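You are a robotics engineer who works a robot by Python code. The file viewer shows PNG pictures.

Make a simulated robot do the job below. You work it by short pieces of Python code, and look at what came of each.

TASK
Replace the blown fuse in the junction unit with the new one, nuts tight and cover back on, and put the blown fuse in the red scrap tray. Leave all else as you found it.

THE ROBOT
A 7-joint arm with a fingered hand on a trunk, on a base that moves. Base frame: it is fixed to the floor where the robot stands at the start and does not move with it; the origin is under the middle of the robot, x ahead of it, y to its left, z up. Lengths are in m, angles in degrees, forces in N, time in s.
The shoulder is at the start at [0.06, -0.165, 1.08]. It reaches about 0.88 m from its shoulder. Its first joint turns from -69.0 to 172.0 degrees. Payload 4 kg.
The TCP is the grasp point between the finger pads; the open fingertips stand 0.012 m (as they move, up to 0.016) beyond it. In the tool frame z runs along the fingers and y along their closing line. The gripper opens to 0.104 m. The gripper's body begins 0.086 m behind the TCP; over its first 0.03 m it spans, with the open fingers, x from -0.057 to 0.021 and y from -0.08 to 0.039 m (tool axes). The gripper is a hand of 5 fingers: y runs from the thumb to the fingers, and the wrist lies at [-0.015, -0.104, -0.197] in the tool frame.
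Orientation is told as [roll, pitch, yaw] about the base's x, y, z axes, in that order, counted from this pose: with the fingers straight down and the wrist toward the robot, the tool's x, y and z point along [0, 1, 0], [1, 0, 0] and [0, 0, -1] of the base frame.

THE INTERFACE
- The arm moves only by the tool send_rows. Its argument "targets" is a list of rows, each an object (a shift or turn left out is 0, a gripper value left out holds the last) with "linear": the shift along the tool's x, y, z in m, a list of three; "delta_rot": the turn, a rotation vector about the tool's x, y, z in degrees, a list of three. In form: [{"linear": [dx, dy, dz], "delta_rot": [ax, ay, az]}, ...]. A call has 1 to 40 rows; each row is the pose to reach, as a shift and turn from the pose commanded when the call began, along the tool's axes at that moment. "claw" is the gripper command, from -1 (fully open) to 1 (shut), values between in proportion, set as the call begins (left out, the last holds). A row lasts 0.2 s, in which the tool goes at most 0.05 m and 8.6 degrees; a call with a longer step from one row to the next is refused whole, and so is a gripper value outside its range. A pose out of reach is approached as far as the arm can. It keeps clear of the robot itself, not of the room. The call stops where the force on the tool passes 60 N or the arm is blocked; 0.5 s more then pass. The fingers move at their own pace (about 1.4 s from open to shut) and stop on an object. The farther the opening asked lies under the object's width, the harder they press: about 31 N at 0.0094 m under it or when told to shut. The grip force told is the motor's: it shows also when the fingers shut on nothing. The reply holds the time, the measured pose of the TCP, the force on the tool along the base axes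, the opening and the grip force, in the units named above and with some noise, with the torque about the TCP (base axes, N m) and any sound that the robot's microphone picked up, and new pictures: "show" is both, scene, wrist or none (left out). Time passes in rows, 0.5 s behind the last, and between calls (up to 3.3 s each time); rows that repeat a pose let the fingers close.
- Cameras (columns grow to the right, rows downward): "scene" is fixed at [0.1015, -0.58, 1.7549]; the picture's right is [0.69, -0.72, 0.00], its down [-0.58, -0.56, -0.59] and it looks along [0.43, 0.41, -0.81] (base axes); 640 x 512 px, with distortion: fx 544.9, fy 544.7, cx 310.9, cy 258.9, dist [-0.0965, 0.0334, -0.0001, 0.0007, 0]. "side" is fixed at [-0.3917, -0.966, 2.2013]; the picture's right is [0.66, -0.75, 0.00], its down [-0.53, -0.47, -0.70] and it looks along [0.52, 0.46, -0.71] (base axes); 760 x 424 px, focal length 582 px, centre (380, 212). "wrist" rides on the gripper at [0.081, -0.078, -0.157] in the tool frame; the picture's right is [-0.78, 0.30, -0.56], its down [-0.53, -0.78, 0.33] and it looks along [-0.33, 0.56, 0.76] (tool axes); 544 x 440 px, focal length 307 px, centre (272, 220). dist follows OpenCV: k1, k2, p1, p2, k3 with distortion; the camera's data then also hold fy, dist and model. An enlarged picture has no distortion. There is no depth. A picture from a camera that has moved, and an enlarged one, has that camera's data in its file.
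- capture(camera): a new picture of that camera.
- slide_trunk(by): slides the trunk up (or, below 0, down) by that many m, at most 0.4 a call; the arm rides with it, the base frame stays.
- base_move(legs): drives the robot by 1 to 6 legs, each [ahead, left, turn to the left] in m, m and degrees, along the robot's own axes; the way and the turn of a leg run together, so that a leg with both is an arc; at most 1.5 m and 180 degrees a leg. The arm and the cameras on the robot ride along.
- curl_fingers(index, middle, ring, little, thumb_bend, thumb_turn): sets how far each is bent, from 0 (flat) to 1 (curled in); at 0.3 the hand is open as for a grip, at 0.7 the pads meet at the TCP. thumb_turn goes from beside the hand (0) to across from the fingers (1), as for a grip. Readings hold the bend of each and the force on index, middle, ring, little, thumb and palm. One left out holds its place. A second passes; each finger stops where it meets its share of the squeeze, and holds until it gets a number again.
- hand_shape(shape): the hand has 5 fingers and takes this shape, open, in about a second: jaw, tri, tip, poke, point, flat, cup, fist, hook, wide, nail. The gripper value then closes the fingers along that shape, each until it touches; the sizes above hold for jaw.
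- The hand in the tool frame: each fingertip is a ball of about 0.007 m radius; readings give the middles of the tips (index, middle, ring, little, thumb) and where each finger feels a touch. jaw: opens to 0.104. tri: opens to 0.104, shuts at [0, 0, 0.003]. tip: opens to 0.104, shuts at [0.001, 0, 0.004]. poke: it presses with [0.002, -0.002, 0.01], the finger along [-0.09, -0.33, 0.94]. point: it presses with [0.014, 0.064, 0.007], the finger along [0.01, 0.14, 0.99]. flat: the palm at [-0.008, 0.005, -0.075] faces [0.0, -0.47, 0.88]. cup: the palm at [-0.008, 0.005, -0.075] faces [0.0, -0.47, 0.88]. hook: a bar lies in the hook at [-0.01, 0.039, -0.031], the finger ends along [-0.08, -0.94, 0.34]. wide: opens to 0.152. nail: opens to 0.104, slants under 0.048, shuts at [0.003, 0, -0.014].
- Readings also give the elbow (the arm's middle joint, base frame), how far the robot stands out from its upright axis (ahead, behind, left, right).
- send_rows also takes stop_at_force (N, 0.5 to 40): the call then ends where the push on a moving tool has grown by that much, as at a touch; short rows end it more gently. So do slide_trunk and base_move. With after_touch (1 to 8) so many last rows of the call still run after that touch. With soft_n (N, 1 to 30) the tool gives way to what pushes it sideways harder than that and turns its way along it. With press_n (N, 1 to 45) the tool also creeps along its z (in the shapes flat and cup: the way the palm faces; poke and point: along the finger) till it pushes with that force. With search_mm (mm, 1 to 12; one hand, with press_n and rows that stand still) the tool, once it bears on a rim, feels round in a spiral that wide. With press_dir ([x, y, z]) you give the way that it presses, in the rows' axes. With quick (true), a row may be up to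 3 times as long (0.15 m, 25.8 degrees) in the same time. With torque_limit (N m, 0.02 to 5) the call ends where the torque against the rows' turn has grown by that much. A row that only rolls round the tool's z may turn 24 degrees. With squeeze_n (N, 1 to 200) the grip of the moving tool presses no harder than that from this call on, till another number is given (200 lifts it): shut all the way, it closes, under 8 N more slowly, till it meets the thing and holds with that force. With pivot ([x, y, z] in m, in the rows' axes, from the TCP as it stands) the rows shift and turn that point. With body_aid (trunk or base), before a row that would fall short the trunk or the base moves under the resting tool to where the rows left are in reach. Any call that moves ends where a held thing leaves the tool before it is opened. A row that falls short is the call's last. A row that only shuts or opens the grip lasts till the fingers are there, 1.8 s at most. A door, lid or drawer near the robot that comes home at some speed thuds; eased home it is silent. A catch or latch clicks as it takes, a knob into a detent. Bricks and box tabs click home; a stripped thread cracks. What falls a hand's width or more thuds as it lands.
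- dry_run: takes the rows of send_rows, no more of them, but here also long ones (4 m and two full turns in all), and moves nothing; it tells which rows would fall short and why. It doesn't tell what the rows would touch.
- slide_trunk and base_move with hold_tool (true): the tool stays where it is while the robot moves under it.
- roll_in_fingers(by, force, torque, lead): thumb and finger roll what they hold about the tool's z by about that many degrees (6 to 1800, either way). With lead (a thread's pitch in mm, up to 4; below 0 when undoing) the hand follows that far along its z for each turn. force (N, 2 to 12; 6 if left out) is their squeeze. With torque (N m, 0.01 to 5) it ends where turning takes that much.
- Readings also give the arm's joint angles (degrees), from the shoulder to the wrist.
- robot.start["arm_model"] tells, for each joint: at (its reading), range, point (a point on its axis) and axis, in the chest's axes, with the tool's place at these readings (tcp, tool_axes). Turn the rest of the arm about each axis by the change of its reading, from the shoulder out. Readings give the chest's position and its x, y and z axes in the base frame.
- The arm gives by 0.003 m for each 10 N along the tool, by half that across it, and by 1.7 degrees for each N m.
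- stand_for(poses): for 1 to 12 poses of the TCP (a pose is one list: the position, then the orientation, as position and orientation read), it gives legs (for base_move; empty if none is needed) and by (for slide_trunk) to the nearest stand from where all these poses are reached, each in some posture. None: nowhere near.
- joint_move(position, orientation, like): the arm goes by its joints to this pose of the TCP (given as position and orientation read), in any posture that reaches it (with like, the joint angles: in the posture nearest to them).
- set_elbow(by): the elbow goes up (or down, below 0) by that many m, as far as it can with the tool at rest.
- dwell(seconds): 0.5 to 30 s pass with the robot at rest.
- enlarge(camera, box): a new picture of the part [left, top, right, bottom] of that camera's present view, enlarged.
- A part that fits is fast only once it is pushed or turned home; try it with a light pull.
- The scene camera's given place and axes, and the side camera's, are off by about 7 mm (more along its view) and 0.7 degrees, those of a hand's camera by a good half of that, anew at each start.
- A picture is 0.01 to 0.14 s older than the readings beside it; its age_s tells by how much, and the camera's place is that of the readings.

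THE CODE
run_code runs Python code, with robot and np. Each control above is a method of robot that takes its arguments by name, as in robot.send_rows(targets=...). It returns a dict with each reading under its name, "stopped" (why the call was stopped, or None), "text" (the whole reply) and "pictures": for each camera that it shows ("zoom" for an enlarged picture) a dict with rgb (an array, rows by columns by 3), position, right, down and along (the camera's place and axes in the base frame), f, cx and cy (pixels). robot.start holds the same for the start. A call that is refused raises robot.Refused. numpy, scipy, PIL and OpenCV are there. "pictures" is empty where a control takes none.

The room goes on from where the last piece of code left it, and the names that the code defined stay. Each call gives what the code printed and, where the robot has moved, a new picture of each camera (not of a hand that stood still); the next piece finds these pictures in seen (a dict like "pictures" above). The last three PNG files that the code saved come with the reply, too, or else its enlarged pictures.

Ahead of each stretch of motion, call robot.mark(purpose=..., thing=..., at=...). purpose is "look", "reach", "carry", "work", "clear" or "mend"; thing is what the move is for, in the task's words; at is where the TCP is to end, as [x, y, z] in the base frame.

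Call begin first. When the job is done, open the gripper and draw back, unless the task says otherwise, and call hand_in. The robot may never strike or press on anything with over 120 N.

Request:
begin()

```text
The code runs in /workdir/runs/start0.
clock: 0.0
position: [0.2682, 0.1637, 0.9919]
orientation: [0.0, 0.2, 0.0]
wrist_force: [1.0, -0.8, 0.2]
torque: [0.04, 0.02, 0.03]
gripper_width: 0.1035
finger_force: 0.1
shape: jaw
bend: [0.3, 0.3, 0.3, 0.3, 0.3, 0.97]
finger forces: [0.0, 0.0, 0.1, 0.1, 0.0, 0.0]
fingertips: [[0.006, 0.0578, 0.0026], [-0.0107, 0.0584, 0.0038], [-0.0284, 0.0589, 0.0004], [-0.043, 0.0566, -0.019], [0.0004, -0.0592, 0.0023]]
joint angles: [123.8, -6.5, -83.4, 123.7, 91.3, -97.6, 130.1]
elbow: [0.3371, -0.1082, 1.2699]
trunk travel left (down, up): [-0.575, 0.335]
robot x, y, heading: [-0.0029, 0.002, 0.3]
stands out: [0.421, 0.24, 0.24, 0.24]
chest position: [0.0018, 0.0002, 1.0804]
chest axes: [[1.0, 0.0, -0.0018], [0.0, 1.0, 0.0003], [0.0018, -0.0003, 1.0]]
at 0 s; pictures: scene, wrist, side
```

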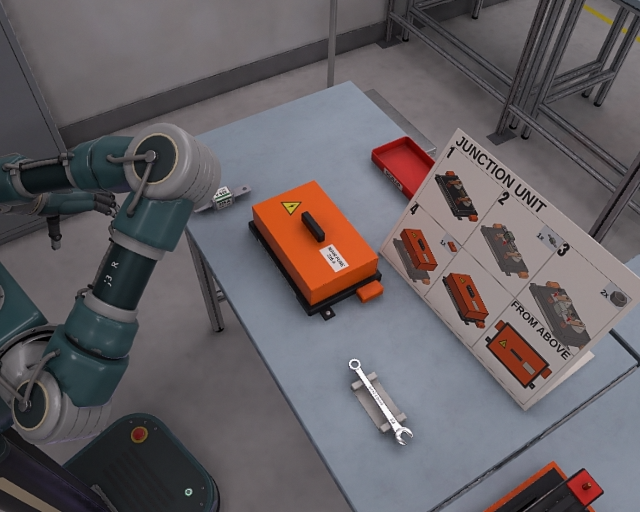

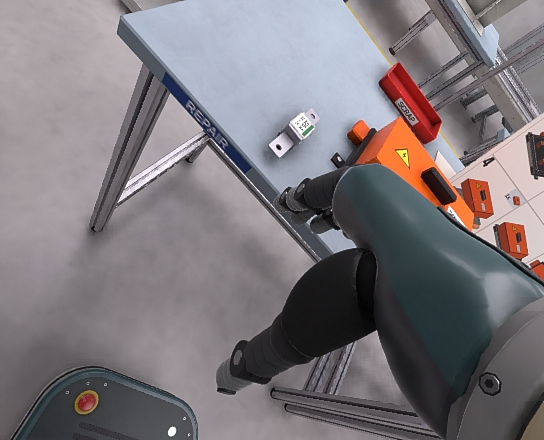

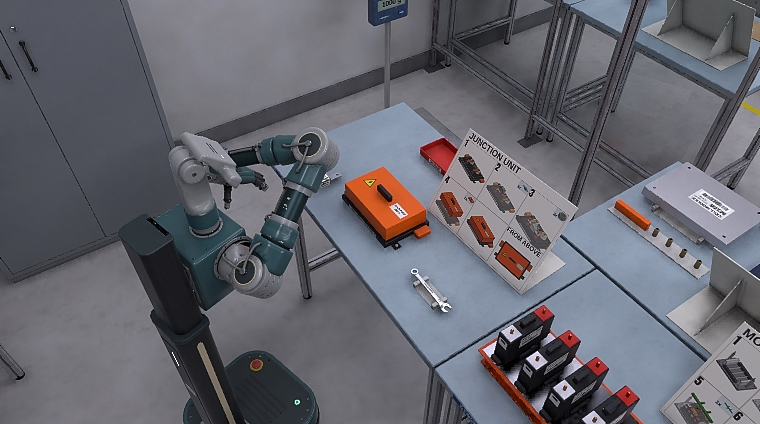

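```python
import pickle, json
from PIL import Image
print(robot.start.keys())
print(robot.start['arm_model'])
for k,v in robot.start['pictures'].items():
    print(k,{a:b for a,b in v.items() if a!='rgb'})
r=robot.enlarge(camera='scene',box=[375,120,640,415]); Image.fromarray(r['pictures']['zoom']['rgb']).save('a.png')
print(r['pictures']['zoom']['rgb'].shape,{a:b for a,b in r['pictures']['zoom'].items() if a!='rgb'})
r=robot.enlarge(camera='scene',box=[235,170,395,330]); Image.fromarray(r['pictures']['zoom']['rgb']).save('b.png')
r=robot.enlarge(camera='scene',box=[330,350,430,450]); Image.fromarray(r['pictures']['zoom']['rgb']).save('c.png')
```

```text
dict_keys(['stopped', 'text', 'clock', 'position', 'orientation', 'wrist_force', 'torque', 'gripper_width', 'finger_force', 'shape', 'bend', 'finger forces', 'fingertips', 'joint angles', 'elbow', 'trunk travel left (down, up)', 'robot x, y, heading', 'stands out', 'chest position', 'chest axes', 'pictures', 'arm_model'])
{'at': [123.84, -6.48, -83.35, 123.74, 91.27, -97.6, 130.12], 'range': [[-66.0, 170.0], [-23.0, 147.0], [-147.0, 147.0], [2.0, 144.0], [-164.0, 164.0], [-115.0, 115.0], [-172.0, 172.0]], 'point': [[0.058, -0.0946, 0.0], [0.058, -0.1646, 0.0001], [0.1421, -0.1531, 0.0567], [0.3352, -0.1065, 0.1893], [0.2868, -0.016, 0.1702], [0.1586, 0.1489, 0.1092], [0.1918, 0.1489, 0.0653]], 'axis': [[0.0, -1.0, 0.0003], [0.5584, -0.0003, -0.8296], [0.8243, 0.113, 0.5547], [-0.5438, -0.1148, 0.8314], [-0.589, 0.7579, -0.2806], [0.6098, 0.6446, 0.4612], [0.6036, -0.0005, -0.7973]], 'slides': [False, False, False, False, False, False, False], 'tcp': [0.2635, 0.1638, -0.0879], 'tool_axes': [[0.0001, 1.0, -0.0006], [1.0, -0.0001, 0.0022], [0.0022, -0.0006, -1.0]]}
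scene {'position': array([ 0.1015, -0.58  ,  1.7549]), 'right': array([ 0.6939, -0.7201,  0.    ]), 'down': array([-0.5799, -0.5588, -0.5928]), 'along': array([ 0.4269,  0.4113, -0.8054]), 'f': 544.9, 'cx': 310.9, 'cy': 258.9, 'fy': 544.7, 'dist': array([-0.0965,  0.0334, -0.0001,  0.0007,  0.    ]), 'model': 'radial', 'age_s': 0.123}
wrist {'position': array([0.1895, 0.2456, 1.1469]), 'right': array([ 0.2968, -0.7765,  0.5558]), 'down': array([-0.7778, -0.5343, -0.3312]), 'along': array([ 0.5542, -0.334 , -0.7624]), 'f': 307.1, 'cx': 272.0, 'cy': 220.0, 'age_s': 0.025}
side {'position': array([-0.3917, -0.966 ,  2.2013]), 'right': array([ 0.6645, -0.7473,  0.    ]), 'down': array([-0.5339, -0.4747, -0.6997]), 'along': array([ 0.5229,  0.4649, -0.7145]), 'f': 582.5, 'cx': 380.0, 'cy': 212.0, 'age_s': 0.113}
(512, 640, 3) {'position': array([ 0.1015, -0.58  ,  1.7549]), 'right': array([ 0.6939, -0.7201,  0.    ]), 'down': array([-0.5799, -0.5588, -0.5928]), 'along': array([ 0.4269,  0.4113, -0.8054]), 'f': 910.1, 'cx': 60.2, 'cy': 240.8, 'age_s': 0.123}
at 0 s; pictures: a.png, b.png, c.png
```

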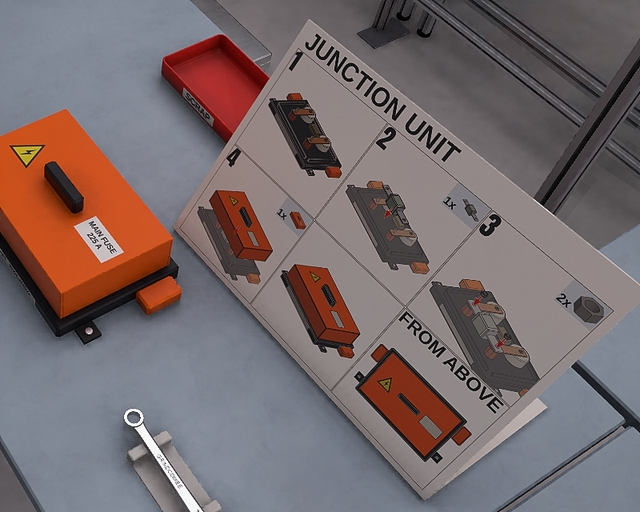

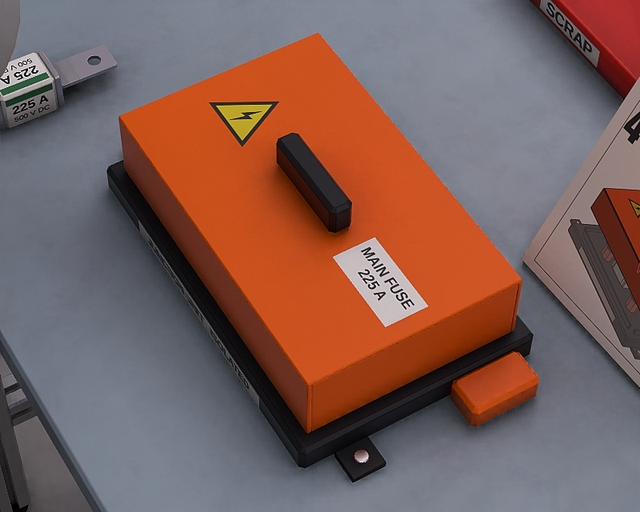

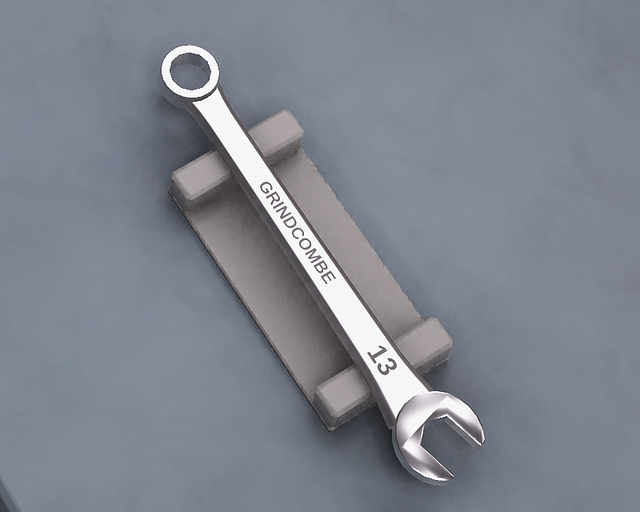

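```python
def zoom(cam,box,name):
    r=robot.enlarge(camera=cam,box=box); z=r['pictures']['zoom']; Image.fromarray(z['rgb']).save(name); return z
zoom('scene',[420,150,530,260],'a.png')
zoom('scene',[510,240,635,365],'b.png')
zoom('scene',[465,200,570,305],'c.png')
```

```text
at 0 s; pictures: a.png, b.png, c.png
```

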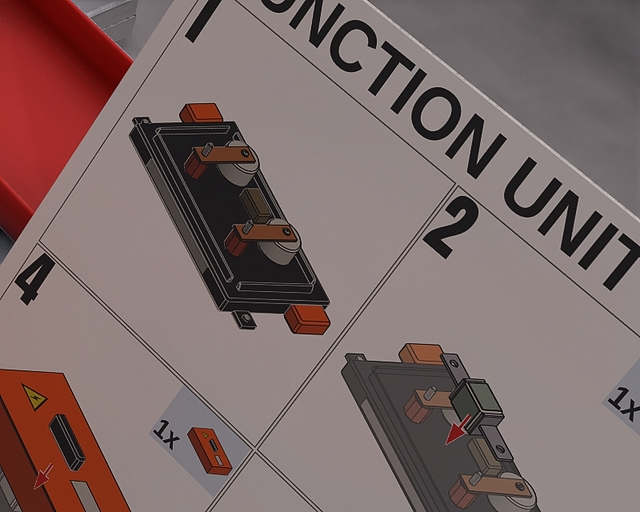

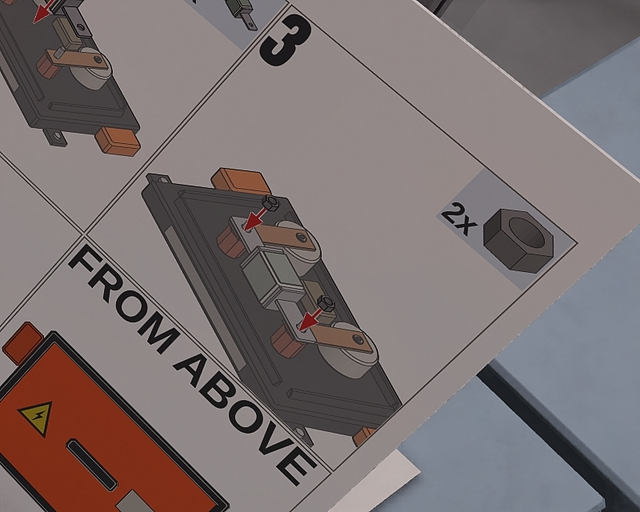

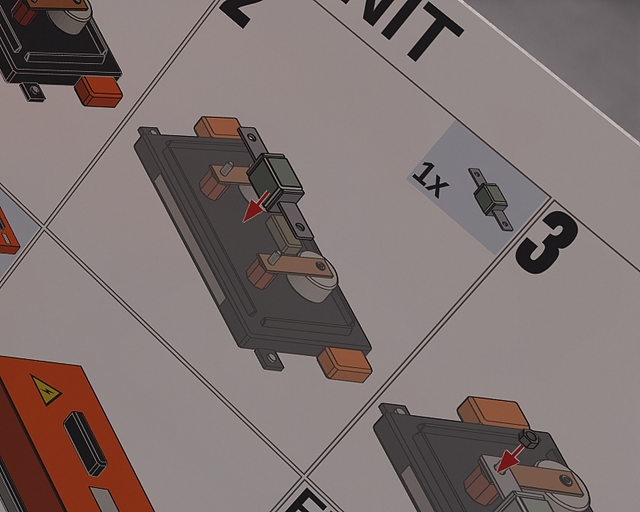

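```python
zoom('side',[310,130,470,290],'a.png')
zoom('wrist',[250,80,400,200],'b.png')
zoom('scene',[240,205,340,305],'c.png')
```

```text
at 0 s; pictures: a.png, b.png, c.png
```

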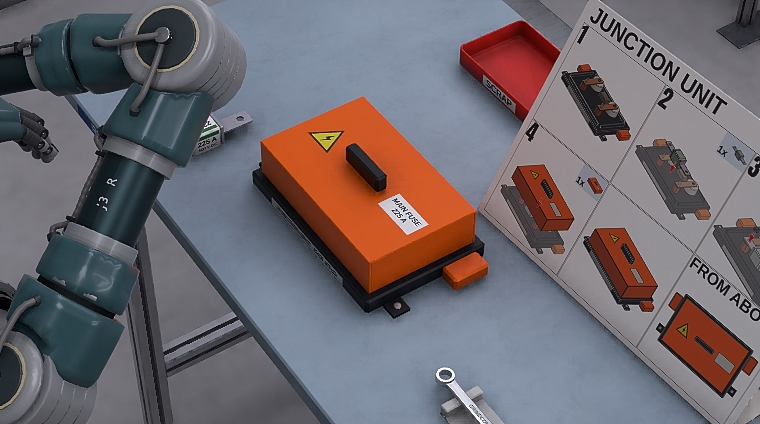

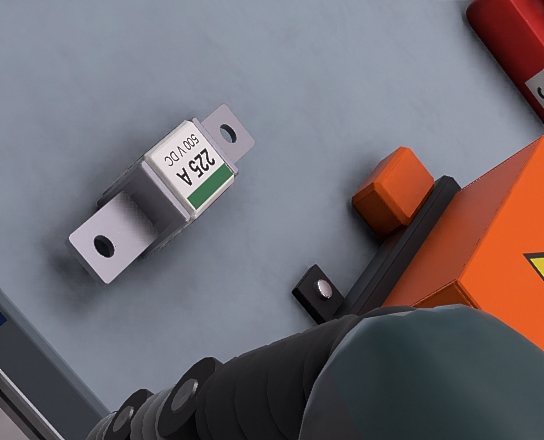

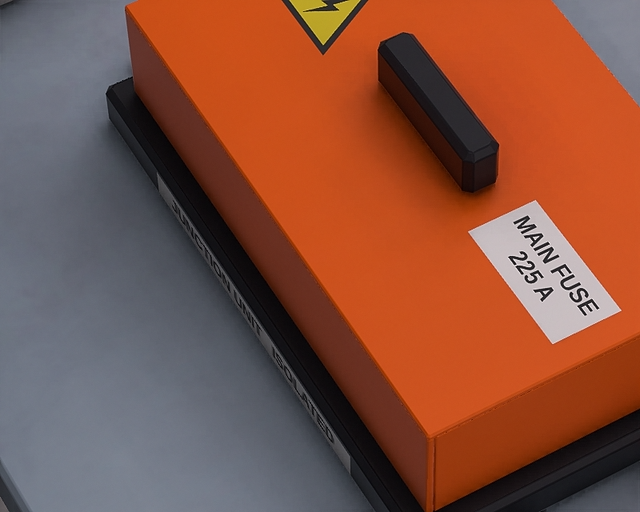

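```python
import cv2
from scipy.spatial.transform import Rotation as Rot
np.set_printoptions(precision=4,suppress=True)
def ray(c,u,v):
    fy=c.get('fy',c['f'])
    if 'dist' in c and c['dist'] is not None and np.any(c['dist']):
        K=np.array([[c['f'],0,c['cx']],[0,fy,c['cy']],[0,0,1]])
        x,y=cv2.undistortPoints(np.array([[[u,v]]],float),K,np.array(c['dist'],float))[0,0]
    else: x,y=(u-c['cx'])/c['f'],(v-c['cy'])/fy
    d=x*np.array(c['right'])+y*np.array(c['down'])+np.array(c['along'])
    return np.array(c['position'],float),d/np.linalg.norm(d)
def onz(c,u,v,z):
    o,d=ray(c,u,v); return o+d*(z-o[2])/d[2]
def tri(*obs):
    A=np.zeros((3,3));b=np.zeros(3);R=[]
    for c,u,v in obs:
        o,d=ray(c,u,v);M=np.eye(3)-np.outer(d,d);A+=M;b+=M@o;R.append((o,M))
    p=np.linalg.solve(A,b)
    return p,[round(float(np.linalg.norm(M@(p-o))),4) for o,M in R]
def proj(c,p):
    q=np.array(p,float)-np.array(c['position']);x,y,z=q@np.array(c['right']),q@np.array(c['down']),q@np.array(c['along'])
    x/=z;y/=z
    if 'dist' in c and np.any(c['dist']):
        k1,k2,p1,p2,k3=c['dist'];r2=x*x+y*y;s=1+k1*r2+k2*r2*r2+k3*r2**3
        x,y=x*s+2*p1*x*y+p2*(r2+2*x*x),y*s+p1*(r2+2*y*y)+2*p2*x*y
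    return np.array([c['cx']+c['f']*x,c['cy']+c.get('fy',c['f'])*y])
zs=zoom('scene',[235,170,395,330],'a.png')
zd=zoom('side',[310,130,470,290],'b.png')
zw=zoom('wrist',[250,80,400,200],'c.png')
zw2=zoom('wrist',[330,90,490,250],'d.png')
print('fuse far hole',tri((zs,94,60),(zd,240,118),(zw,228,133)), tri((zs,94,60),(zw,228,133)))
print('cover corner far-left',tri((zs,319,33),(zd,364,96)))
print('cover corner near-left',tri((zs,119,117),(zd,260,141)))
print('cover corner near-right',tri((zs,311,384),(zd,370,263)))
print('cover corner far-right',tri((zs,521,280),(zd,475,209)))
```

```text
fuse far hole (array([0.612 , 0.1212, 0.8679]), [0.0042, 0.0084, 0.0044]) (array([0.6112, 0.1195, 0.8635]), [0.0002, 0.0002])
cover corner far-left (array([ 0.6215, -0.085 ,  1.0284]), [0.0029, 0.0029])
cover corner near-left (array([ 0.5285, -0.0061,  0.9716]), [0.0043, 0.0043])
cover corner near-right (array([ 0.4707, -0.2252,  0.9692]), [0.0015, 0.0015])
cover corner far-right (array([ 0.5815, -0.2778,  1.0046]), [0.0002, 0.0002])
at 0 s; pictures: b.png, c.png, d.png
```

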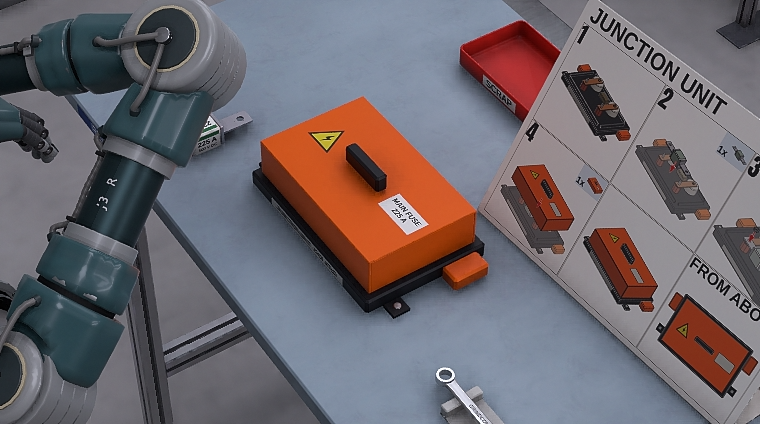

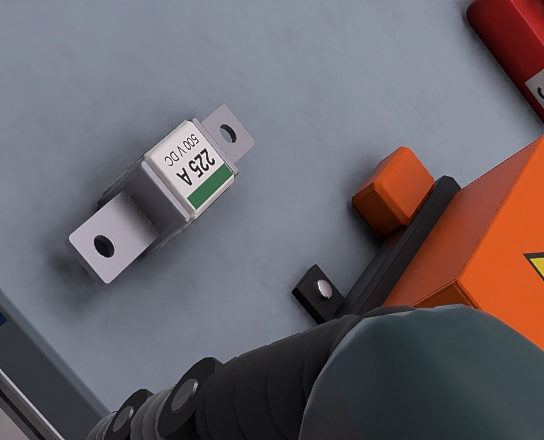

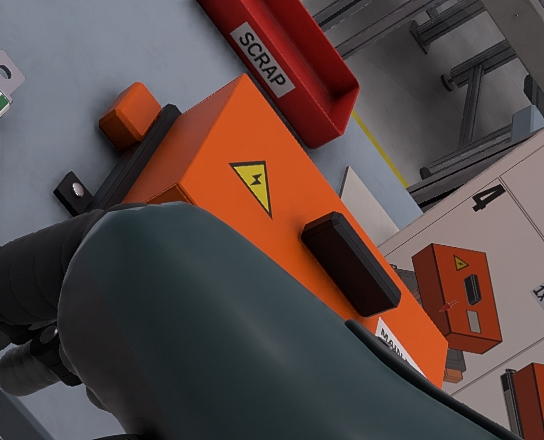

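```python
for n,a,b in [('FL',(319,33),(245,73)),('NL',(119,117),(176,187)),('FR',(521,280),(447,337)),('t1',(279,101),(265,161)),('t2',(209,102),(229,164)),('t3',(243,146),(272,219))]:
    print(n,tri((zs,*a),(zw2,*b)))
for z in (0.92,0.925,0.93):
    print(z,[onz(zs,*p,z) for p in [(319,33),(119,117),(311,384),(521,280)]])
print('handle top', [onz(zs,*p,0.95) for p in [(287,136),(342,203)]])
print('bolt',onz(zs,361,456,0.855), onz(zw,324,289,0.855))
print('fuse',[onz(zw,*p,0.865) for p in [(228,133),(104,245)]])
S0=robot.start['pictures']['scene']
print('table',[onz(S0,*p,0.845) for p in [(350,82),(195,137),(355,512),(432,512),(640,365)]])
print('tray',[onz(S0,*p,0.87) for p in [(372,151),(407,136),(432,161)]])
print('spanner',[onz(S0,*p,0.87) for p in [(355,364),(403,436)]])
print('board',[onz(S0,*p,0.845) for p in [(380,252),(525,410),(592,357)]])
```

```text
FL (array([ 0.7004, -0.0142,  0.9193]), [0.0001, 0.0001])
NL (array([0.5563, 0.0265, 0.918 ]), [0.0013, 0.0013])
FR (array([ 0.6384, -0.2418,  0.9178]), [0.0015, 0.0015])
t1 (array([ 0.6369, -0.039 ,  0.9202]), [0.0008, 0.0008])
t2 (array([ 0.6042, -0.0077,  0.921 ]), [0.0009, 0.0009])
t3 (array([ 0.5939, -0.0492,  0.9201]), [0.0006, 0.0006])
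0.92 [array([ 0.7   , -0.0146,  0.92  ]), array([0.5565, 0.0262, 0.92  ]), array([ 0.4947, -0.2045,  0.92  ]), array([ 0.6354, -0.2436,  0.92  ])]
0.925 [array([ 0.6964, -0.018 ,  0.925 ]), array([0.5538, 0.0225, 0.925 ]), array([ 0.4923, -0.2067,  0.925 ]), array([ 0.6322, -0.2456,  0.925 ])]
0.93 [array([ 0.6929, -0.0213,  0.93  ]), array([0.551 , 0.0189, 0.93  ]), array([ 0.49 , -0.209,  0.93 ]), array([ 0.629 , -0.2476,  0.93  ])]
handle top [array([ 0.6013, -0.0815,  0.95  ]), array([ 0.5861, -0.1421,  0.95  ])]
bolt [ 0.509  -0.2325  0.855 ] [0.5824 0.0434 0.855 ]
fuse [array([0.6087, 0.1202, 0.865 ]), array([0.5026, 0.1517, 0.865 ])]
table [array([1.0956, 0.2281, 0.845 ]), array([0.6555, 0.3579, 0.845 ]), array([ 0.2765, -0.5073,  0.845 ]), array([ 0.3597, -0.5956,  0.845 ]), array([ 0.8331, -0.7293,  0.845 ])]
tray [array([ 0.9002, -0.0118,  0.87  ]), array([ 1.0014, -0.0385,  0.87  ]), array([ 0.9727, -0.1347,  0.87  ])]
spanner [array([ 0.4582, -0.3449,  0.87  ]), array([ 0.4152, -0.4879,  0.87  ])]
board [array([ 0.6972, -0.2071,  0.845 ]), array([ 0.6072, -0.6135,  0.845 ]), array([ 0.7847, -0.653 ,  0.845 ])]
at 0 s; pictures: none, as the robot has not moved
```

```python
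from scipy.optimize import least_squares
AM=robot.start['arm_model']
R0=np.array([[0,1,0],[1,0,0],[0,0,-1.]]).T
def Rof(o): return Rot.from_euler('xyz',o,degrees=True).as_matrix()@R0
def ori(R): return Rot.from_matrix(R@R0.T).as_euler('xyz',degrees=True)
q0=np.array(AM['at']);PT=np.array(AM['point']);AX=np.array(AM['axis']);AX/=np.linalg.norm(AX,axis=1)[:,None]
RNG=np.array(AM['range'])
def fk(q):
    R=np.eye(3);t=np.zeros(3);pts=[]
    for i in range(7):
        pts.append(R@PT[i]+t)
        Ri=Rot.from_rotvec(AX[i]*np.radians(q[i]-q0[i])).as_matrix()
        t=t+R@(PT[i]-Ri@PT[i]);R=R@Ri
    return R@np.array(AM['tcp'])+t,R@np.array(AM['tool_axes']).T,np.array(pts)
YAW=-15.5
def UV(u,v,z=0):
    a=np.radians(YAW);return np.array([u*np.cos(a)-v*np.sin(a),u*np.sin(a)+v*np.cos(a),z])
def toUV(p):
    a=np.radians(YAW);return np.array([p[0]*np.cos(a)+p[1]*np.sin(a),-p[0]*np.sin(a)+p[1]*np.cos(a),p[2]])
W0=robot.start['pictures']['wrist']
print('table corner',toUV(onz(W0,121,16,0.847)),toUV(onz(W0,330,252,0.847)))
print('handle', tri((zs,287,134),(zw2,335,212)),tri((zs,277,141),(zw2,304,229)))
poses={'cover':[*UV(0.604,0.054,0.937),0,0,YAW],
'park':[*UV(0.66,0.38,0.91),0,0,YAW],
'tray':[*UV(0.92,0.15,0.90),0,0,YAW+10],
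'span':[*UV(0.532,-0.29,0.87),0,0,YAW],
'new':[*UV(0.5,0.28,0.87),0,0,YAW+90],
'nutL':[*UV(0.49,0.11,0.9),0,0,YAW-90],
'nutR':[*UV(0.57,-0.09,0.9),0,0,YAW]}
for k,p in poses.items():
    r=robot.stand_for(poses=[[float(x) for x in p]]);print(k,r['text'])
print(robot.stand_for(poses=[[float(x) for x in p] for p in poses.values()])['text'])
```

```text
table corner [0.4051 0.5209 0.847 ] [0.4001 0.1246 0.847 ]
handle (array([ 0.6073, -0.0755,  0.9419]), [0.0002, 0.0002]) (array([ 0.603 , -0.0698,  0.928 ]), [0.0044, 0.0044])
cover legs: []
by: 0.0
park legs: [[0.15, 0.075, 0.0]]
by: 0.0
tray legs: [[0.3, 0.0, 0.0]]
by: 0.0
span legs: []
by: 0.0
new legs: []
by: 0.0
nutL legs: []
by: 0.0
nutR legs: []
by: 0.0
legs: [[0.225, 0.15, 0.0]]
by: -0.1
at 0 s; pictures: scene, wrist, side
```

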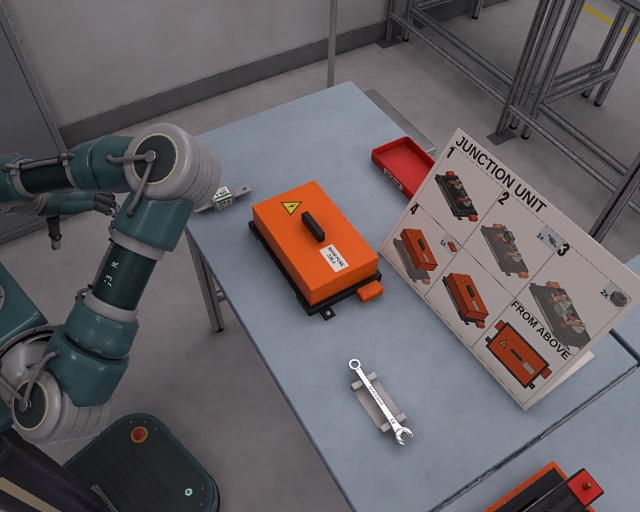

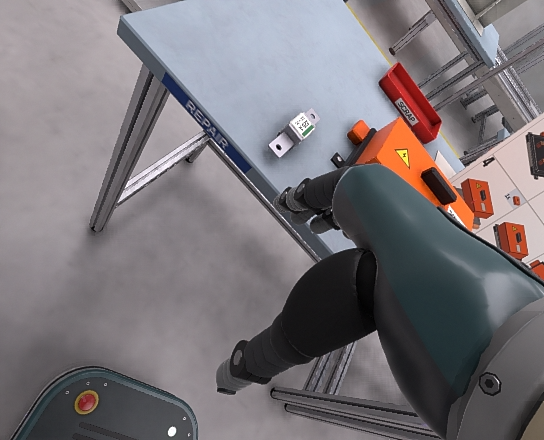

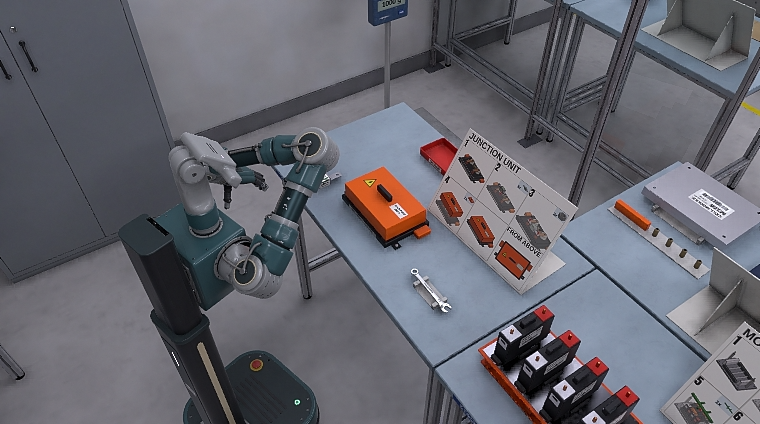

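```python
SH=np.array([0.058,-0.1646,0.0]);WT=np.array([-0.015,-0.104,-0.197])
def ik(p,R,base,qi,w=0.02):
    bx,by,bh,bz=base;Rb=Rot.from_euler('z',bh,degrees=True).as_matrix()
    pc=Rb.T@(np.array(p)-np.array([bx,by,bz]));Rc=Rb.T@R
    mid=RNG.mean(1);half=(RNG[:,1]-RNG[:,0])/2
    def f(q):
        t,Rr,_=fk(q);return np.r_[(t-pc)*10,Rot.from_matrix(Rr@Rc.T).as_rotvec(),w*((q-mid)/half)**3]
    s=least_squares(f,np.clip(qi,RNG[:,0]+1,RNG[:,1]-1),bounds=(RNG[:,0],RNG[:,1]),max_nfev=60)
    return s.x,np.linalg.norm(s.fun[:6]),np.min(np.minimum(s.x-RNG[:,0],RNG[:,1]-s.x))
poses['tray']=[*UV(0.91,0.15,0.91),0,-25,YAW+10]
poses['nut']=[*UV(0.57,0.0,0.9),0,0,YAW]
for base in [(0.12,0.05,0,1.08),(0.13,0.08,0,1.2),(0.15,0.05,0,1.2)]:
    print(base)
    for k,p in poses.items():
        q,e,m=ik(p[:3],Rof(p[3:]),base,np.array([60,30,-60,90,60,-60,60.]))
        el=fk(q)[2][3]+np.array([base[0],base[1],base[3]])
        print('  ',k,np.round(q),round(e,3),round(m),el)
```

```text
(0.12, 0.05, 0, 1.08)
   cover [105.  58. -96. 129.  64. -88.  87.] 0.0 15 [ 0.369  -0.3922  1.1301]
   park [ 98.  -0. -97.  73.  63. -85.  91.] 0.0 23 [ 0.5146 -0.0942  1.1281]
   tray [ 70.  28. -59.  71.  23. -56.  49.] 0.0 51 [ 0.47   -0.2611  0.9833]
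   span [ 69. 124. -81. 127.  76. -42.  29.] 0.0 17 [ 0.0194 -0.4089  1.1454]
   new [ 77.  32. -78. 114.  78. -63.   7.] 0.0 30 [ 0.4708 -0.2769  1.0173]
   nutL [ 141.    0. -142.  115.  134.  -76.  172.] 0.001 0 [ 0.4041 -0.1053  1.3346]
   nutR [  2. 104.  -4. 139.  61. -64.  76.] 0.001 5 [ 0.1955 -0.4447  1.1621]
   nut [ 92.  71. -88. 139.  57. -88.  84.] 0.001 5 [ 0.3086 -0.4291  1.0857]
(0.13, 0.08, 0, 1.2)
   cover [ 72.  64. -84. 131.  41. -83.  85.] 0.0 13 [ 0.3474 -0.3818  1.1519]
   park [ 81.   5. -94.  78.  45. -84.  93.] 0.0 28 [ 0.5244 -0.0959  1.1475]
   tray [ 55.  28. -52.  67.  12. -45.  50.] 0.0 51 [ 0.4469 -0.23    1.0331]
   span [ 35. 115. -83. 117.  30. -13.  76.] 0.0 27 [ 0.1164 -0.4003  1.306 ]
   new [ 55.  36. -73. 113.  64. -59.  -3.] 0.0 31 [ 0.428  -0.2667  1.0411]
   nutL [  79.   35.  -94.  115.   85. -115.  172.] 0.332 0 [ 0.4723 -0.2635  1.1432]
   nutR [ 20.  94. -45. 135.  35. -56.  79.] 0.0 9 [ 0.1979 -0.4248  1.2141]
   nut [ 48.  75. -68. 137.  32. -78.  82.] 0.0 7 [ 0.2733 -0.4076  1.1336]
(0.15, 0.05, 0, 1.2)
   cover [ 77.  60. -90. 135.  40. -88.  92.] 0.0 9 [ 0.3903 -0.3992  1.1578]
   park [ 82.   1. -96.  78.  46. -86.  97.] 0.0 24 [ 0.5449 -0.1021  1.1512]
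   tray [ 53.  28. -53.  74.   8. -50.  54.] 0.0 51 [ 0.4621 -0.2582  1.0243]
   span [ 39. 118. -88. 124.  18. -17.  85.] 0.0 20 [ 0.1209 -0.4252  1.3094]
   new [ 56.  32. -76. 115.  60. -60.   4.] 0.0 29 [ 0.4589 -0.2763  1.0359]
   nutL [  78.   31.  -94.  115.   88. -115.  172.] 0.423 0 [ 0.5027 -0.2729  1.1357]
   nutR [ 18.  92. -45. 141.  31. -63.  84.] 0.0 3 [ 0.2223 -0.4549  1.2021]
   nut [ 52.  71. -75. 141.  30. -84.  88.] 0.001 3 [ 0.3131 -0.43    1.126 ]
at 0 s; pictures: none, as the robot has not moved
```

```python
def wristq(p,R,base):
    # sweep several seeds
    best=None
    for qi in ([60,30,-60,90,60,-60,60.],[130,10,-120,110,110,-70,140.],[20,80,-30,120,30,-60,70.]):
        q,e,m=ik(p,R,base,np.array(qi))
        if best is None or (e<0.01,m)>(best[1]<0.01,best[2]): best=(q,e,m)
    return best
P2={k:poses[k] for k in ['cover','park','span','new','nut']}
P2['tray']=[*UV(0.91,0.15,0.91),0,-30,YAW]
for a in (50,70,90):
    d=np.radians(a); P2['L%d'%a]=[*UV(0.57-0.09*np.sin(d),0.11-0.09*np.cos(d),0.9),0,0,YAW-a]
for base in [(0.06,0.15,0,1.1),(0.08,0.2,-15,1.1),(0.08,0.2,-15,1.25),(0.1,0.25,-30,1.15)]:
    print(base)
    for k,p in P2.items():
        q,e,m=wristq(p[:3],Rof(p[3:]),base)
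        print('  ',k,np.round(q),round(e,3),round(m))
```

```text
(0.06, 0.15, 0, 1.1)
   cover [ 89.  68. -82. 116.  59. -80.  65.] 0.0 28
   park [ 92.  12. -92.  72.  56. -80.  79.] 0.0 35
   span [ 75. 110. -86. 102.  87. -42.  10.] 0.0 37
   new [ 74.  44. -75. 106.  90. -61. -16.] 0.001 38
   nut [ 71.  79. -69. 123.  56. -75.  63.] 0.0 21
   tray [ 69.  24. -53.  48.  12. -43.  50.] 0.0 46
   L50 [ 112.   55. -116.  129.   70. -103.  136.] 0.0 12
   L70 [ 119.   41. -125.  122.   88. -101.  159.] 0.001 13
   L90 [ 127.   26. -137.  113.  109.  -91.  172.] 0.001 0
(0.08, 0.2, -15, 1.1)
   cover [ 89.  54. -84. 109.  61. -75.  58.] 0.0 35
   park [ 91.  -0. -91.  69.  56. -78.  73.] 0.0 23
   span [  2.  85.  -3.  90.  85. -53.   1.] 0.0 54
   new [ 81.  33. -84. 101.  98. -59. -26.] 0.001 43
   nut [ 78.  65. -76. 115.  58. -72.  54.] 0.0 29
   tray [ 78.   7. -67.  31.  24. -31.  46.] 0.0 29
   L50 [ 110.   44. -114.  124.   68.  -97.  128.] 0.0 18
   L70 [ 117.   31. -122.  118.   85.  -97.  151.] 0.0 18
   L90 [ 121.   20. -127.  109.  103.  -95.  166.] 0.0 6
(0.08, 0.2, -15, 1.25)
   cover [ 61.  51. -73. 105.  41. -67.  59.] 0.0 39
   park [ 70.  -2. -85.  62.  35. -72.  72.] 0.0 21
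   span [ 25.  79. -46.  81.  84. -31.  -1.] 0.0 63
   new [ 64.  30. -86.  93.  88. -50. -35.] 0.001 51
   nut [ 56.  61. -75. 109.  38. -59.  59.] 0.0 35
   tray [ 68.  -3. -68.   7. -16. -10.  84.] 0.176 5
   L50 [  75.   45. -101.  117.   41.  -99.  128.] 0.0 16
   L70 [  85.   33. -113.  112.   60. -102.  154.] 0.001 13
   L90 [  89.   24. -116.  103.   77. -102.  172.] 0.001 0
(0.1, 0.25, -30, 1.15)
   cover [ 81.  40. -80.  99.  57. -69.  48.] 0.0 45
   park [ 83. -11. -89.  64.  49. -73.  66.] 0.0 12
   span [ 66.  65. -68.  72.  88. -50. -12.] 0.0 65
   new [ 74.  20. -83.  93.  97. -61. -39.] 0.0 43
   nut [ 75.  50. -80. 104.  55. -63.  45.] 0.0 40
   tray [ 76. -15. -66.   7.  17.  -9.  47.] 0.225 5
   L50 [  97.   35. -108.  116.   56.  -93.  120.] 0.0 22
   L70 [ 105.   23. -117.  112.   73.  -95.  144.] 0.0 20
   L90 [ 109.   12. -122.  103.   91.  -95.  161.] 0.0 11
at 0 s; pictures: none, as the robot has not moved
```

```python
LOG=[];ST={}
def upd(r,quiet=False,cmd=None):
    ST['r']=r;ST['p']=np.array(r['position']);ST['R']=Rof(r['orientation'])
    if cmd is None or r['stopped']: ST['cp'],ST['cR']=ST['p'].copy(),ST['R'].copy()
    else: ST['cp'],ST['cR']=cmd
    LOG.append({k:v for k,v in r.items() if k!='pictures'})
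    if not quiet:
        print('t',r['clock'],'p',ST['p'],'uv',toUV(ST['p']),'o',r['orientation'],'F',r['wrist_force'],'T',r['torque'],'w',r['gripper_width'],'ff',r['finger_force'],'stop',r['stopped'])
        ex=[l for l in r['text'].split('\n') if l.split(':')[0] not in ('clock','position','orientation','wrist_force','torque','gripper_width','finger_force','shape','bend','fingertips','elbow','trunk travel left (down, up)','robot x, y, heading','stands out','chest position','chest axes')]
        print('   ',' | '.join(ex))
    return r
def mark(purpose,thing,at): robot.mark(purpose=purpose,thing=thing,at=[float(x) for x in at])
mark('reach','cover of the junction unit',[0.416,0.284,0.992])
r=upd(robot.base_move(legs=[[0.09,0.208,-15.5]]))
print(r['text'])
c=robot.capture(camera='wrist');print(c.keys(),c['text'])
```

```text
t 2.1 p [0.4182 0.2835 0.9909] uv [0.3272 0.3849 0.9909] o [0.0, 0.2, -15.2] F [-0.3, -0.2, 0.7] T [-0.02, 0.0, -0.01] w 0.1035 ff 0.0 stop None
    finger forces: [0.0, 0.0, 0.1, 0.1, 0.0, 0.1] | joint angles: [123.8, -6.5, -83.4, 123.7, 91.3, -97.6, 130.1]
clock: 2.1
position: [0.4182, 0.2835, 0.9909]
orientation: [0.0, 0.2, -15.2]
wrist_force: [-0.3, -0.2, 0.7]
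torque: [-0.02, 0.0, -0.01]
gripper_width: 0.1035
finger_force: 0.0
shape: jaw
bend: [0.3, 0.3, 0.3, 0.3, 0.3, 0.97]
finger forces: [0.0, 0.0, 0.1, 0.1, 0.0, 0.1]
fingertips: [[0.006, 0.0578, 0.0026], [-0.0107, 0.0584, 0.0038], [-0.0284, 0.0589, 0.0004], [-0.043, 0.0566, -0.019], [0.0004, -0.0592, 0.0023]]
joint angles: [123.8, -6.5, -83.4, 123.7, 91.3, -97.6, 130.1]
elbow: [0.4135, 0.0042, 1.2705]
trunk travel left (down, up): [-0.575, 0.335]
robot x, y, heading: [0.1215, 0.1975, -15.1]
stands out: [0.422, 0.24, 0.24, 0.24]
chest position: [0.12, 0.1971, 1.0805]
chest axes: [[0.9649, -0.2626, -0.002], [0.2626, 0.9649, 0.0002], [0.0018, -0.0007, 1.0]]
dict_keys(['stopped', 'text', 'taken', 'pictures']) taken
at 2 s; pictures: scene, wrist, side
```

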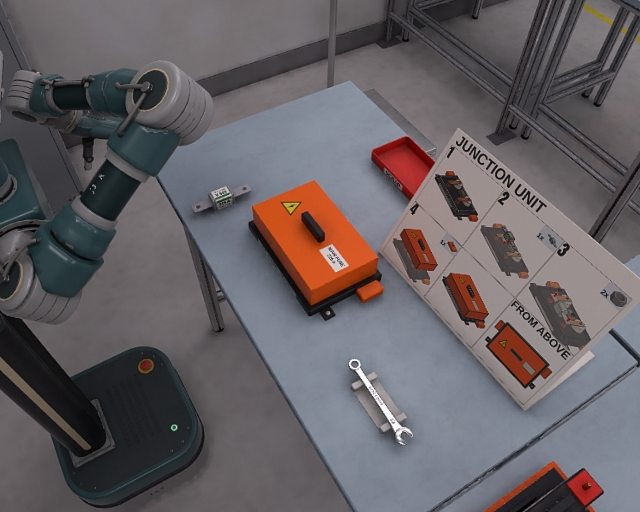

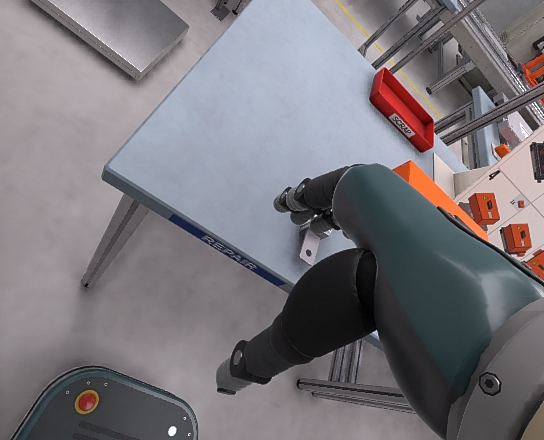

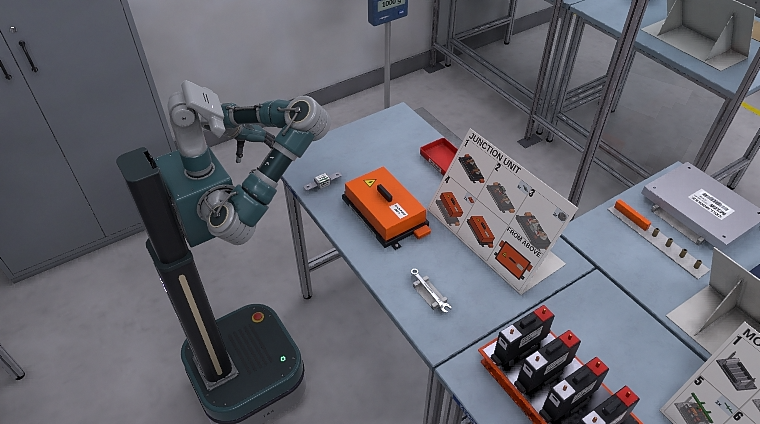

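```python
PIC={}
def keep(name,cam,box=None,save=None):
    r=robot.enlarge(camera=cam,box=[int(round(b)) for b in box]) if box is not None else robot.capture(camera=cam)
    z=dict(r['pictures']['zoom' if box is not None else cam]);z['tp']=ST['p'].copy();z['tR']=ST['R'].copy();z['cam']=cam
    PIC[name]=z
    if save: Image.fromarray(z['rgb']).save(save)
    return z
for n,z in (('w0a',zw),('w0b',zw2),('w0',W0)):
    z=dict(z);z['tp']=np.array(robot.start['position']);z['tR']=Rof(robot.start['orientation']);z['cam']='wrist';PIC[n]=z
keep('w1','wrist');keep('s1','scene')
keep('s_unit','scene',[235,170,395,330]);keep('s_span','scene',[330,350,430,450])
keep('s_fuse','scene',[170,160,276,240],'a.png')
keep('s_tray','scene',[355,120,461,205],'b.png')
keep('w1a','wrist',[340,50,490,190],'c.png')
keep('d_span','side',[390,255,480,325])
for n in ('w0','w1'):
    z=PIC[n];print(z['tR'].T@(z['position']-z['tp']),z['tR'].T@z['right'],z['tR'].T@z['down'],z['tR'].T@z['along'])
```

```text
[ 0.0819 -0.0792 -0.1547] [-0.7765  0.2949 -0.5568] [-0.5343 -0.7766  0.3339] [-0.334   0.5569  0.7605]
[ 0.0823 -0.0799 -0.1567] [-0.7756  0.2955 -0.5577] [-0.5348 -0.777   0.3319] [-0.3353  0.5556  0.7608]
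at 2 s; pictures: a.png, b.png, c.png
```

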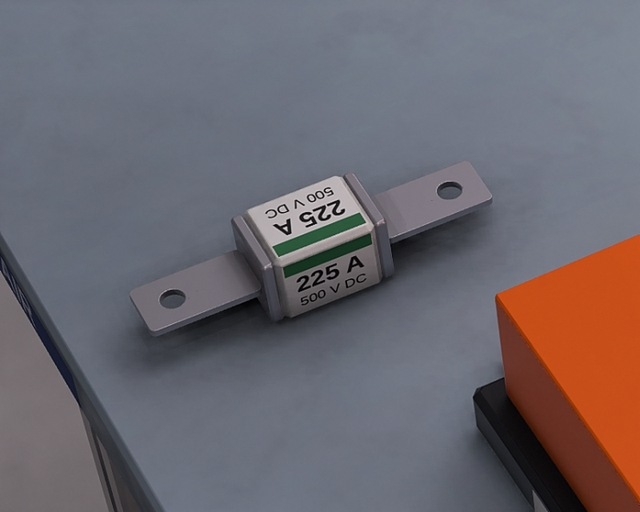

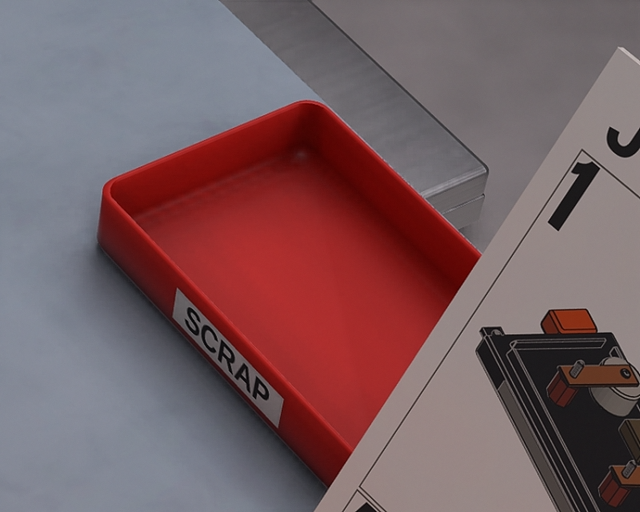

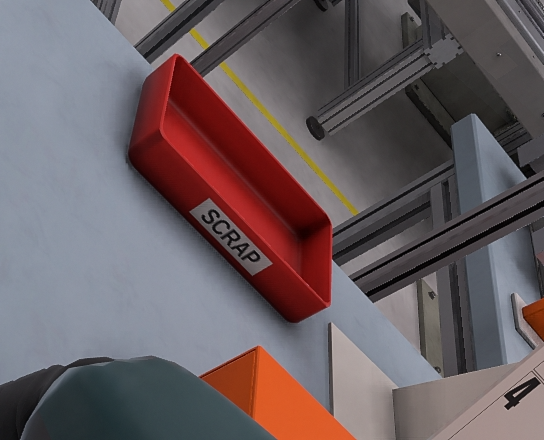

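```python
for i in range(4):
    z=robot.capture(camera='wrist')['pictures']['wrist'];print(z['position'],z['right'],z['along'],z['age_s'])
print(r['pictures'].keys())
print(seen['wrist']['position'],PIC['w1']['position'],PIC['w1a']['position'])
z=keep('s_handle','scene',[288,205,341,247],'a.png')
print(z['f'],z['cx'],z['cy'])
z=keep('d_handle','side',[360,178,410,206],'b.png')
print(robot.dry_run(targets=[{'linear':[-0.33,0.277,0.0]}])['text'])
```

```text
[0.3632 0.3837 1.1479] [ 0.0837 -0.8265  0.5567] [ 0.4457 -0.4686 -0.7627] 0.022
[0.3632 0.3837 1.1479] [ 0.0837 -0.8265  0.5567] [ 0.4457 -0.4686 -0.7627] 0.022
[0.3632 0.3837 1.1479] [ 0.0837 -0.8265  0.5567] [ 0.4457 -0.4686 -0.7627] 0.022
[0.3632 0.3837 1.1479] [ 0.0837 -0.8265  0.5567] [ 0.4457 -0.4686 -0.7627] 0.022
dict_keys(['scene'])
[0.3632 0.3837 1.1479] [0.3632 0.3837 1.1479] [0.3632 0.3837 1.1479]
6578.2 276.5 653.4
every row is in reach
fingertips at the last pose, as now bent (base frame): [[0.655, -0.116, 0.988], [0.652, -0.133, 0.987], [0.647, -0.149, 0.991], [0.641, -0.163, 1.01], [0.541, -0.091, 0.989]]
at 2 s; pictures: scene, wrist, side, a.png, b.png
```

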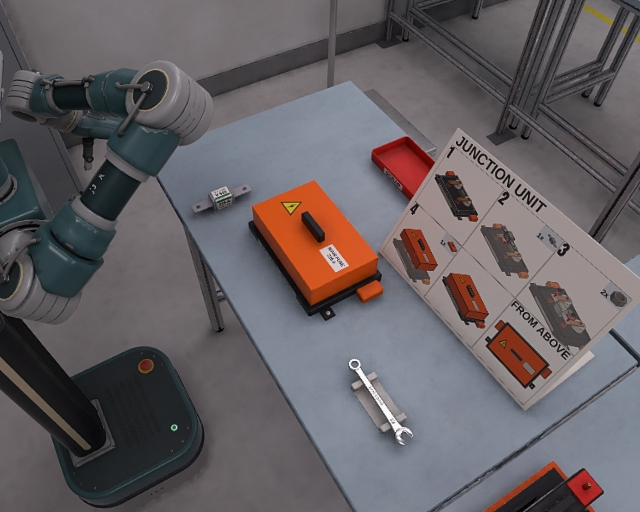

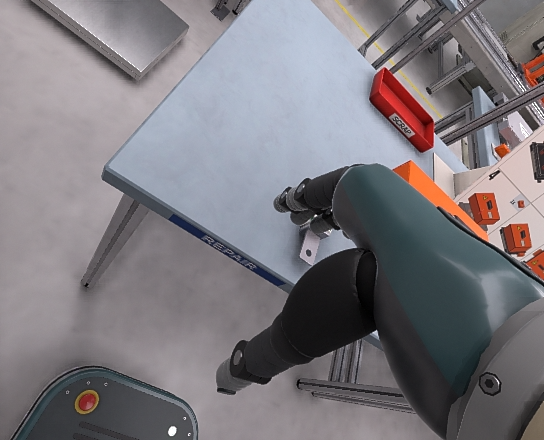

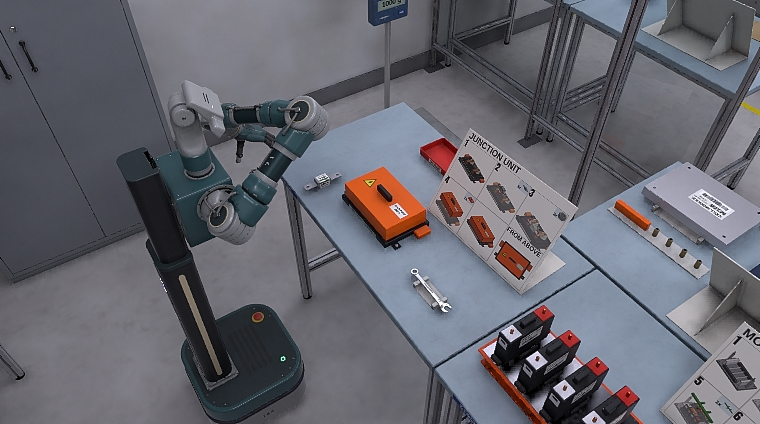

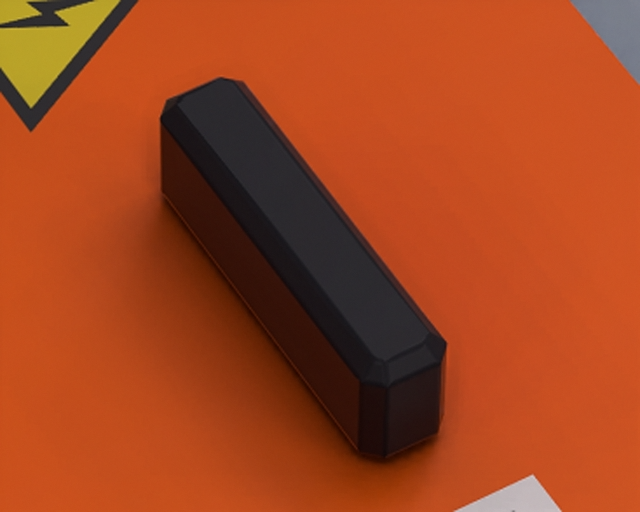

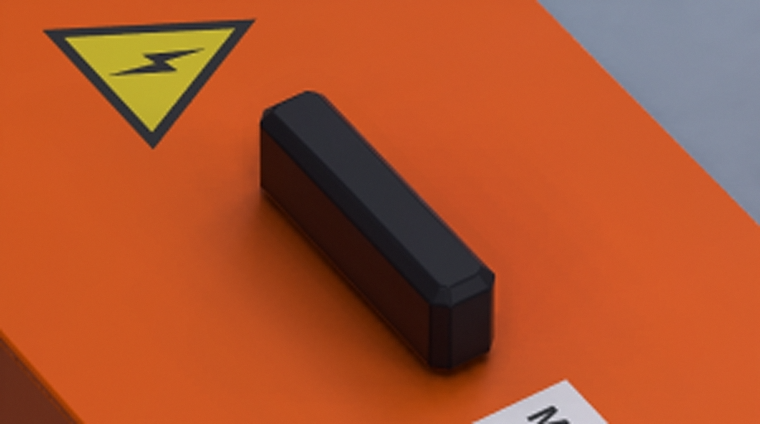

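```python
from scipy.spatial.transform import Slerp
CAMREL=[]
def camnow():
    return robot.capture(camera='wrist')['pictures']['wrist']
def camR(z): return np.array([z['right'],z['down'],z['along']]).T
def logcam():
    z=camnow();CAMREL.append((ST['R'].T@(z['position']-ST['p']),ST['R'].T@camR(z)));return z
def rows_to(poses):
    p0,Rc=ST['cp'],ST['cR']
    return [{'linear':[float(x) for x in Rc.T@(p-p0)],'delta_rot':[float(x) for x in np.degrees(Rot.from_matrix(Rc.T@R).as_rotvec())]} for p,R in poses]
def path(wps,step=0.04,astep=7.0,rad=0.03,ease=True):
    P=[ST['cp']]+[np.array(w[0],float) for w in wps];Rs=[ST['cR']]
    for w in wps: Rs.append(Rs[-1] if w[1] is None else w[1])
    L=[max(np.linalg.norm(P[i+1]-P[i])/step,np.degrees(Rot.from_matrix(Rs[i].T@Rs[i+1]).magnitude())/astep,1e-3) for i in range(len(P)-1)]
    s=np.r_[0,np.cumsum(L)];T=s[-1];P=np.array(P);sl=Slerp(s,Rot.from_matrix(np.array(Rs)))
    def pos(t):
        h=min(rad/step,t,T-t)
        ts=np.clip(np.linspace(t-h,t+h,15),0,T)
        return np.array([np.interp(ts,s,P[:,k]).mean() for k in range(3)])
    if ease and T>1.0:
        n=int(np.ceil(T))+1;w=np.ones(n);w[0]=0.55;w[-1]=0.45
    else: n=int(np.ceil(T));w=np.ones(n)
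    ts=np.cumsum(w)/w.sum()*T;ts[-1]=T
    return [(pos(t),sl(t).as_matrix()) for t in ts]
def send(poses,quiet=False,dry=False,**kw):
    rows=rows_to(poses)
    if dry: print(len(rows),'rows',robot.dry_run(targets=rows)['text']);return
    r=robot.send_rows(targets=rows,**kw)
    plain=not any(k in kw for k in ('press_n','soft_n','search_mm'))
    upd(r,quiet,cmd=(poses[-1][0].copy(),poses[-1][1].copy()) if plain else None);logcam();return r
def go(wps,step=0.04,astep=7.0,rad=0.03,hold=0,**kw):
    ps=path(wps,step,astep,rad);ps+= [ps[-1]]*hold
    return send(ps,**kw)
def clawfor(w): return float(np.clip(1-2*w/0.104,-1,1))
def Ry(a,pitch=0,roll=0): return Rof([roll,pitch,YAW+a])
logcam()
z=PIC['s_handle'];print(toUV(onz(z,384,458,0.92)),toUV(onz(z,438,433,0.92)),toUV(onz(z,162,196,0.92)),toUV(onz(z,360,449,0.92)))
tgt=UV(0.604,0.058,0.985)
mark('reach','cover of the junction unit',UV(0.604,0.058,0.937))
r=go([(tgt,Ry(0))],claw=clawfor(0.055))
print(r['fingertips']);print(ST['cp'])
keep('w2','wrist');z=keep('w2a','wrist',[170,170,390,348],'a.png')
```

```text
[0.6001 0.0222 0.92  ] [0.6103 0.0221 0.92  ] [0.5969 0.0882 0.92  ] [0.5977 0.0257 0.92  ]
t 5.5 p [ 0.5964 -0.1051  0.9847] uv [0.6028 0.0581 0.9847] o [-0.1, -0.1, -15.6] F [0.1, -0.4, 0.7] T [0.02, -0.04, -0.02] w 0.0543 ff 0.0 stop None
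    finger forces: [0.0, 0.0, 0.1, 0.1, 0.0, 0.0] | joint angles: [112.5, 56.4, -98.7, 115.3, 73.0, -75.2, 61.9] | joints allow a turn about the tool's z of: [140.0, -200.0]
[[0.0055, 0.0344, 0.0035], [-0.0107, 0.0354, 0.0037], [-0.0269, 0.0349, -0.0004], [-0.0427, 0.0369, -0.0123], [0.0007, -0.0349, 0.003]]
[ 0.5975 -0.1055  0.985 ]
at 6 s; pictures: scene, wrist, side, a.png
```

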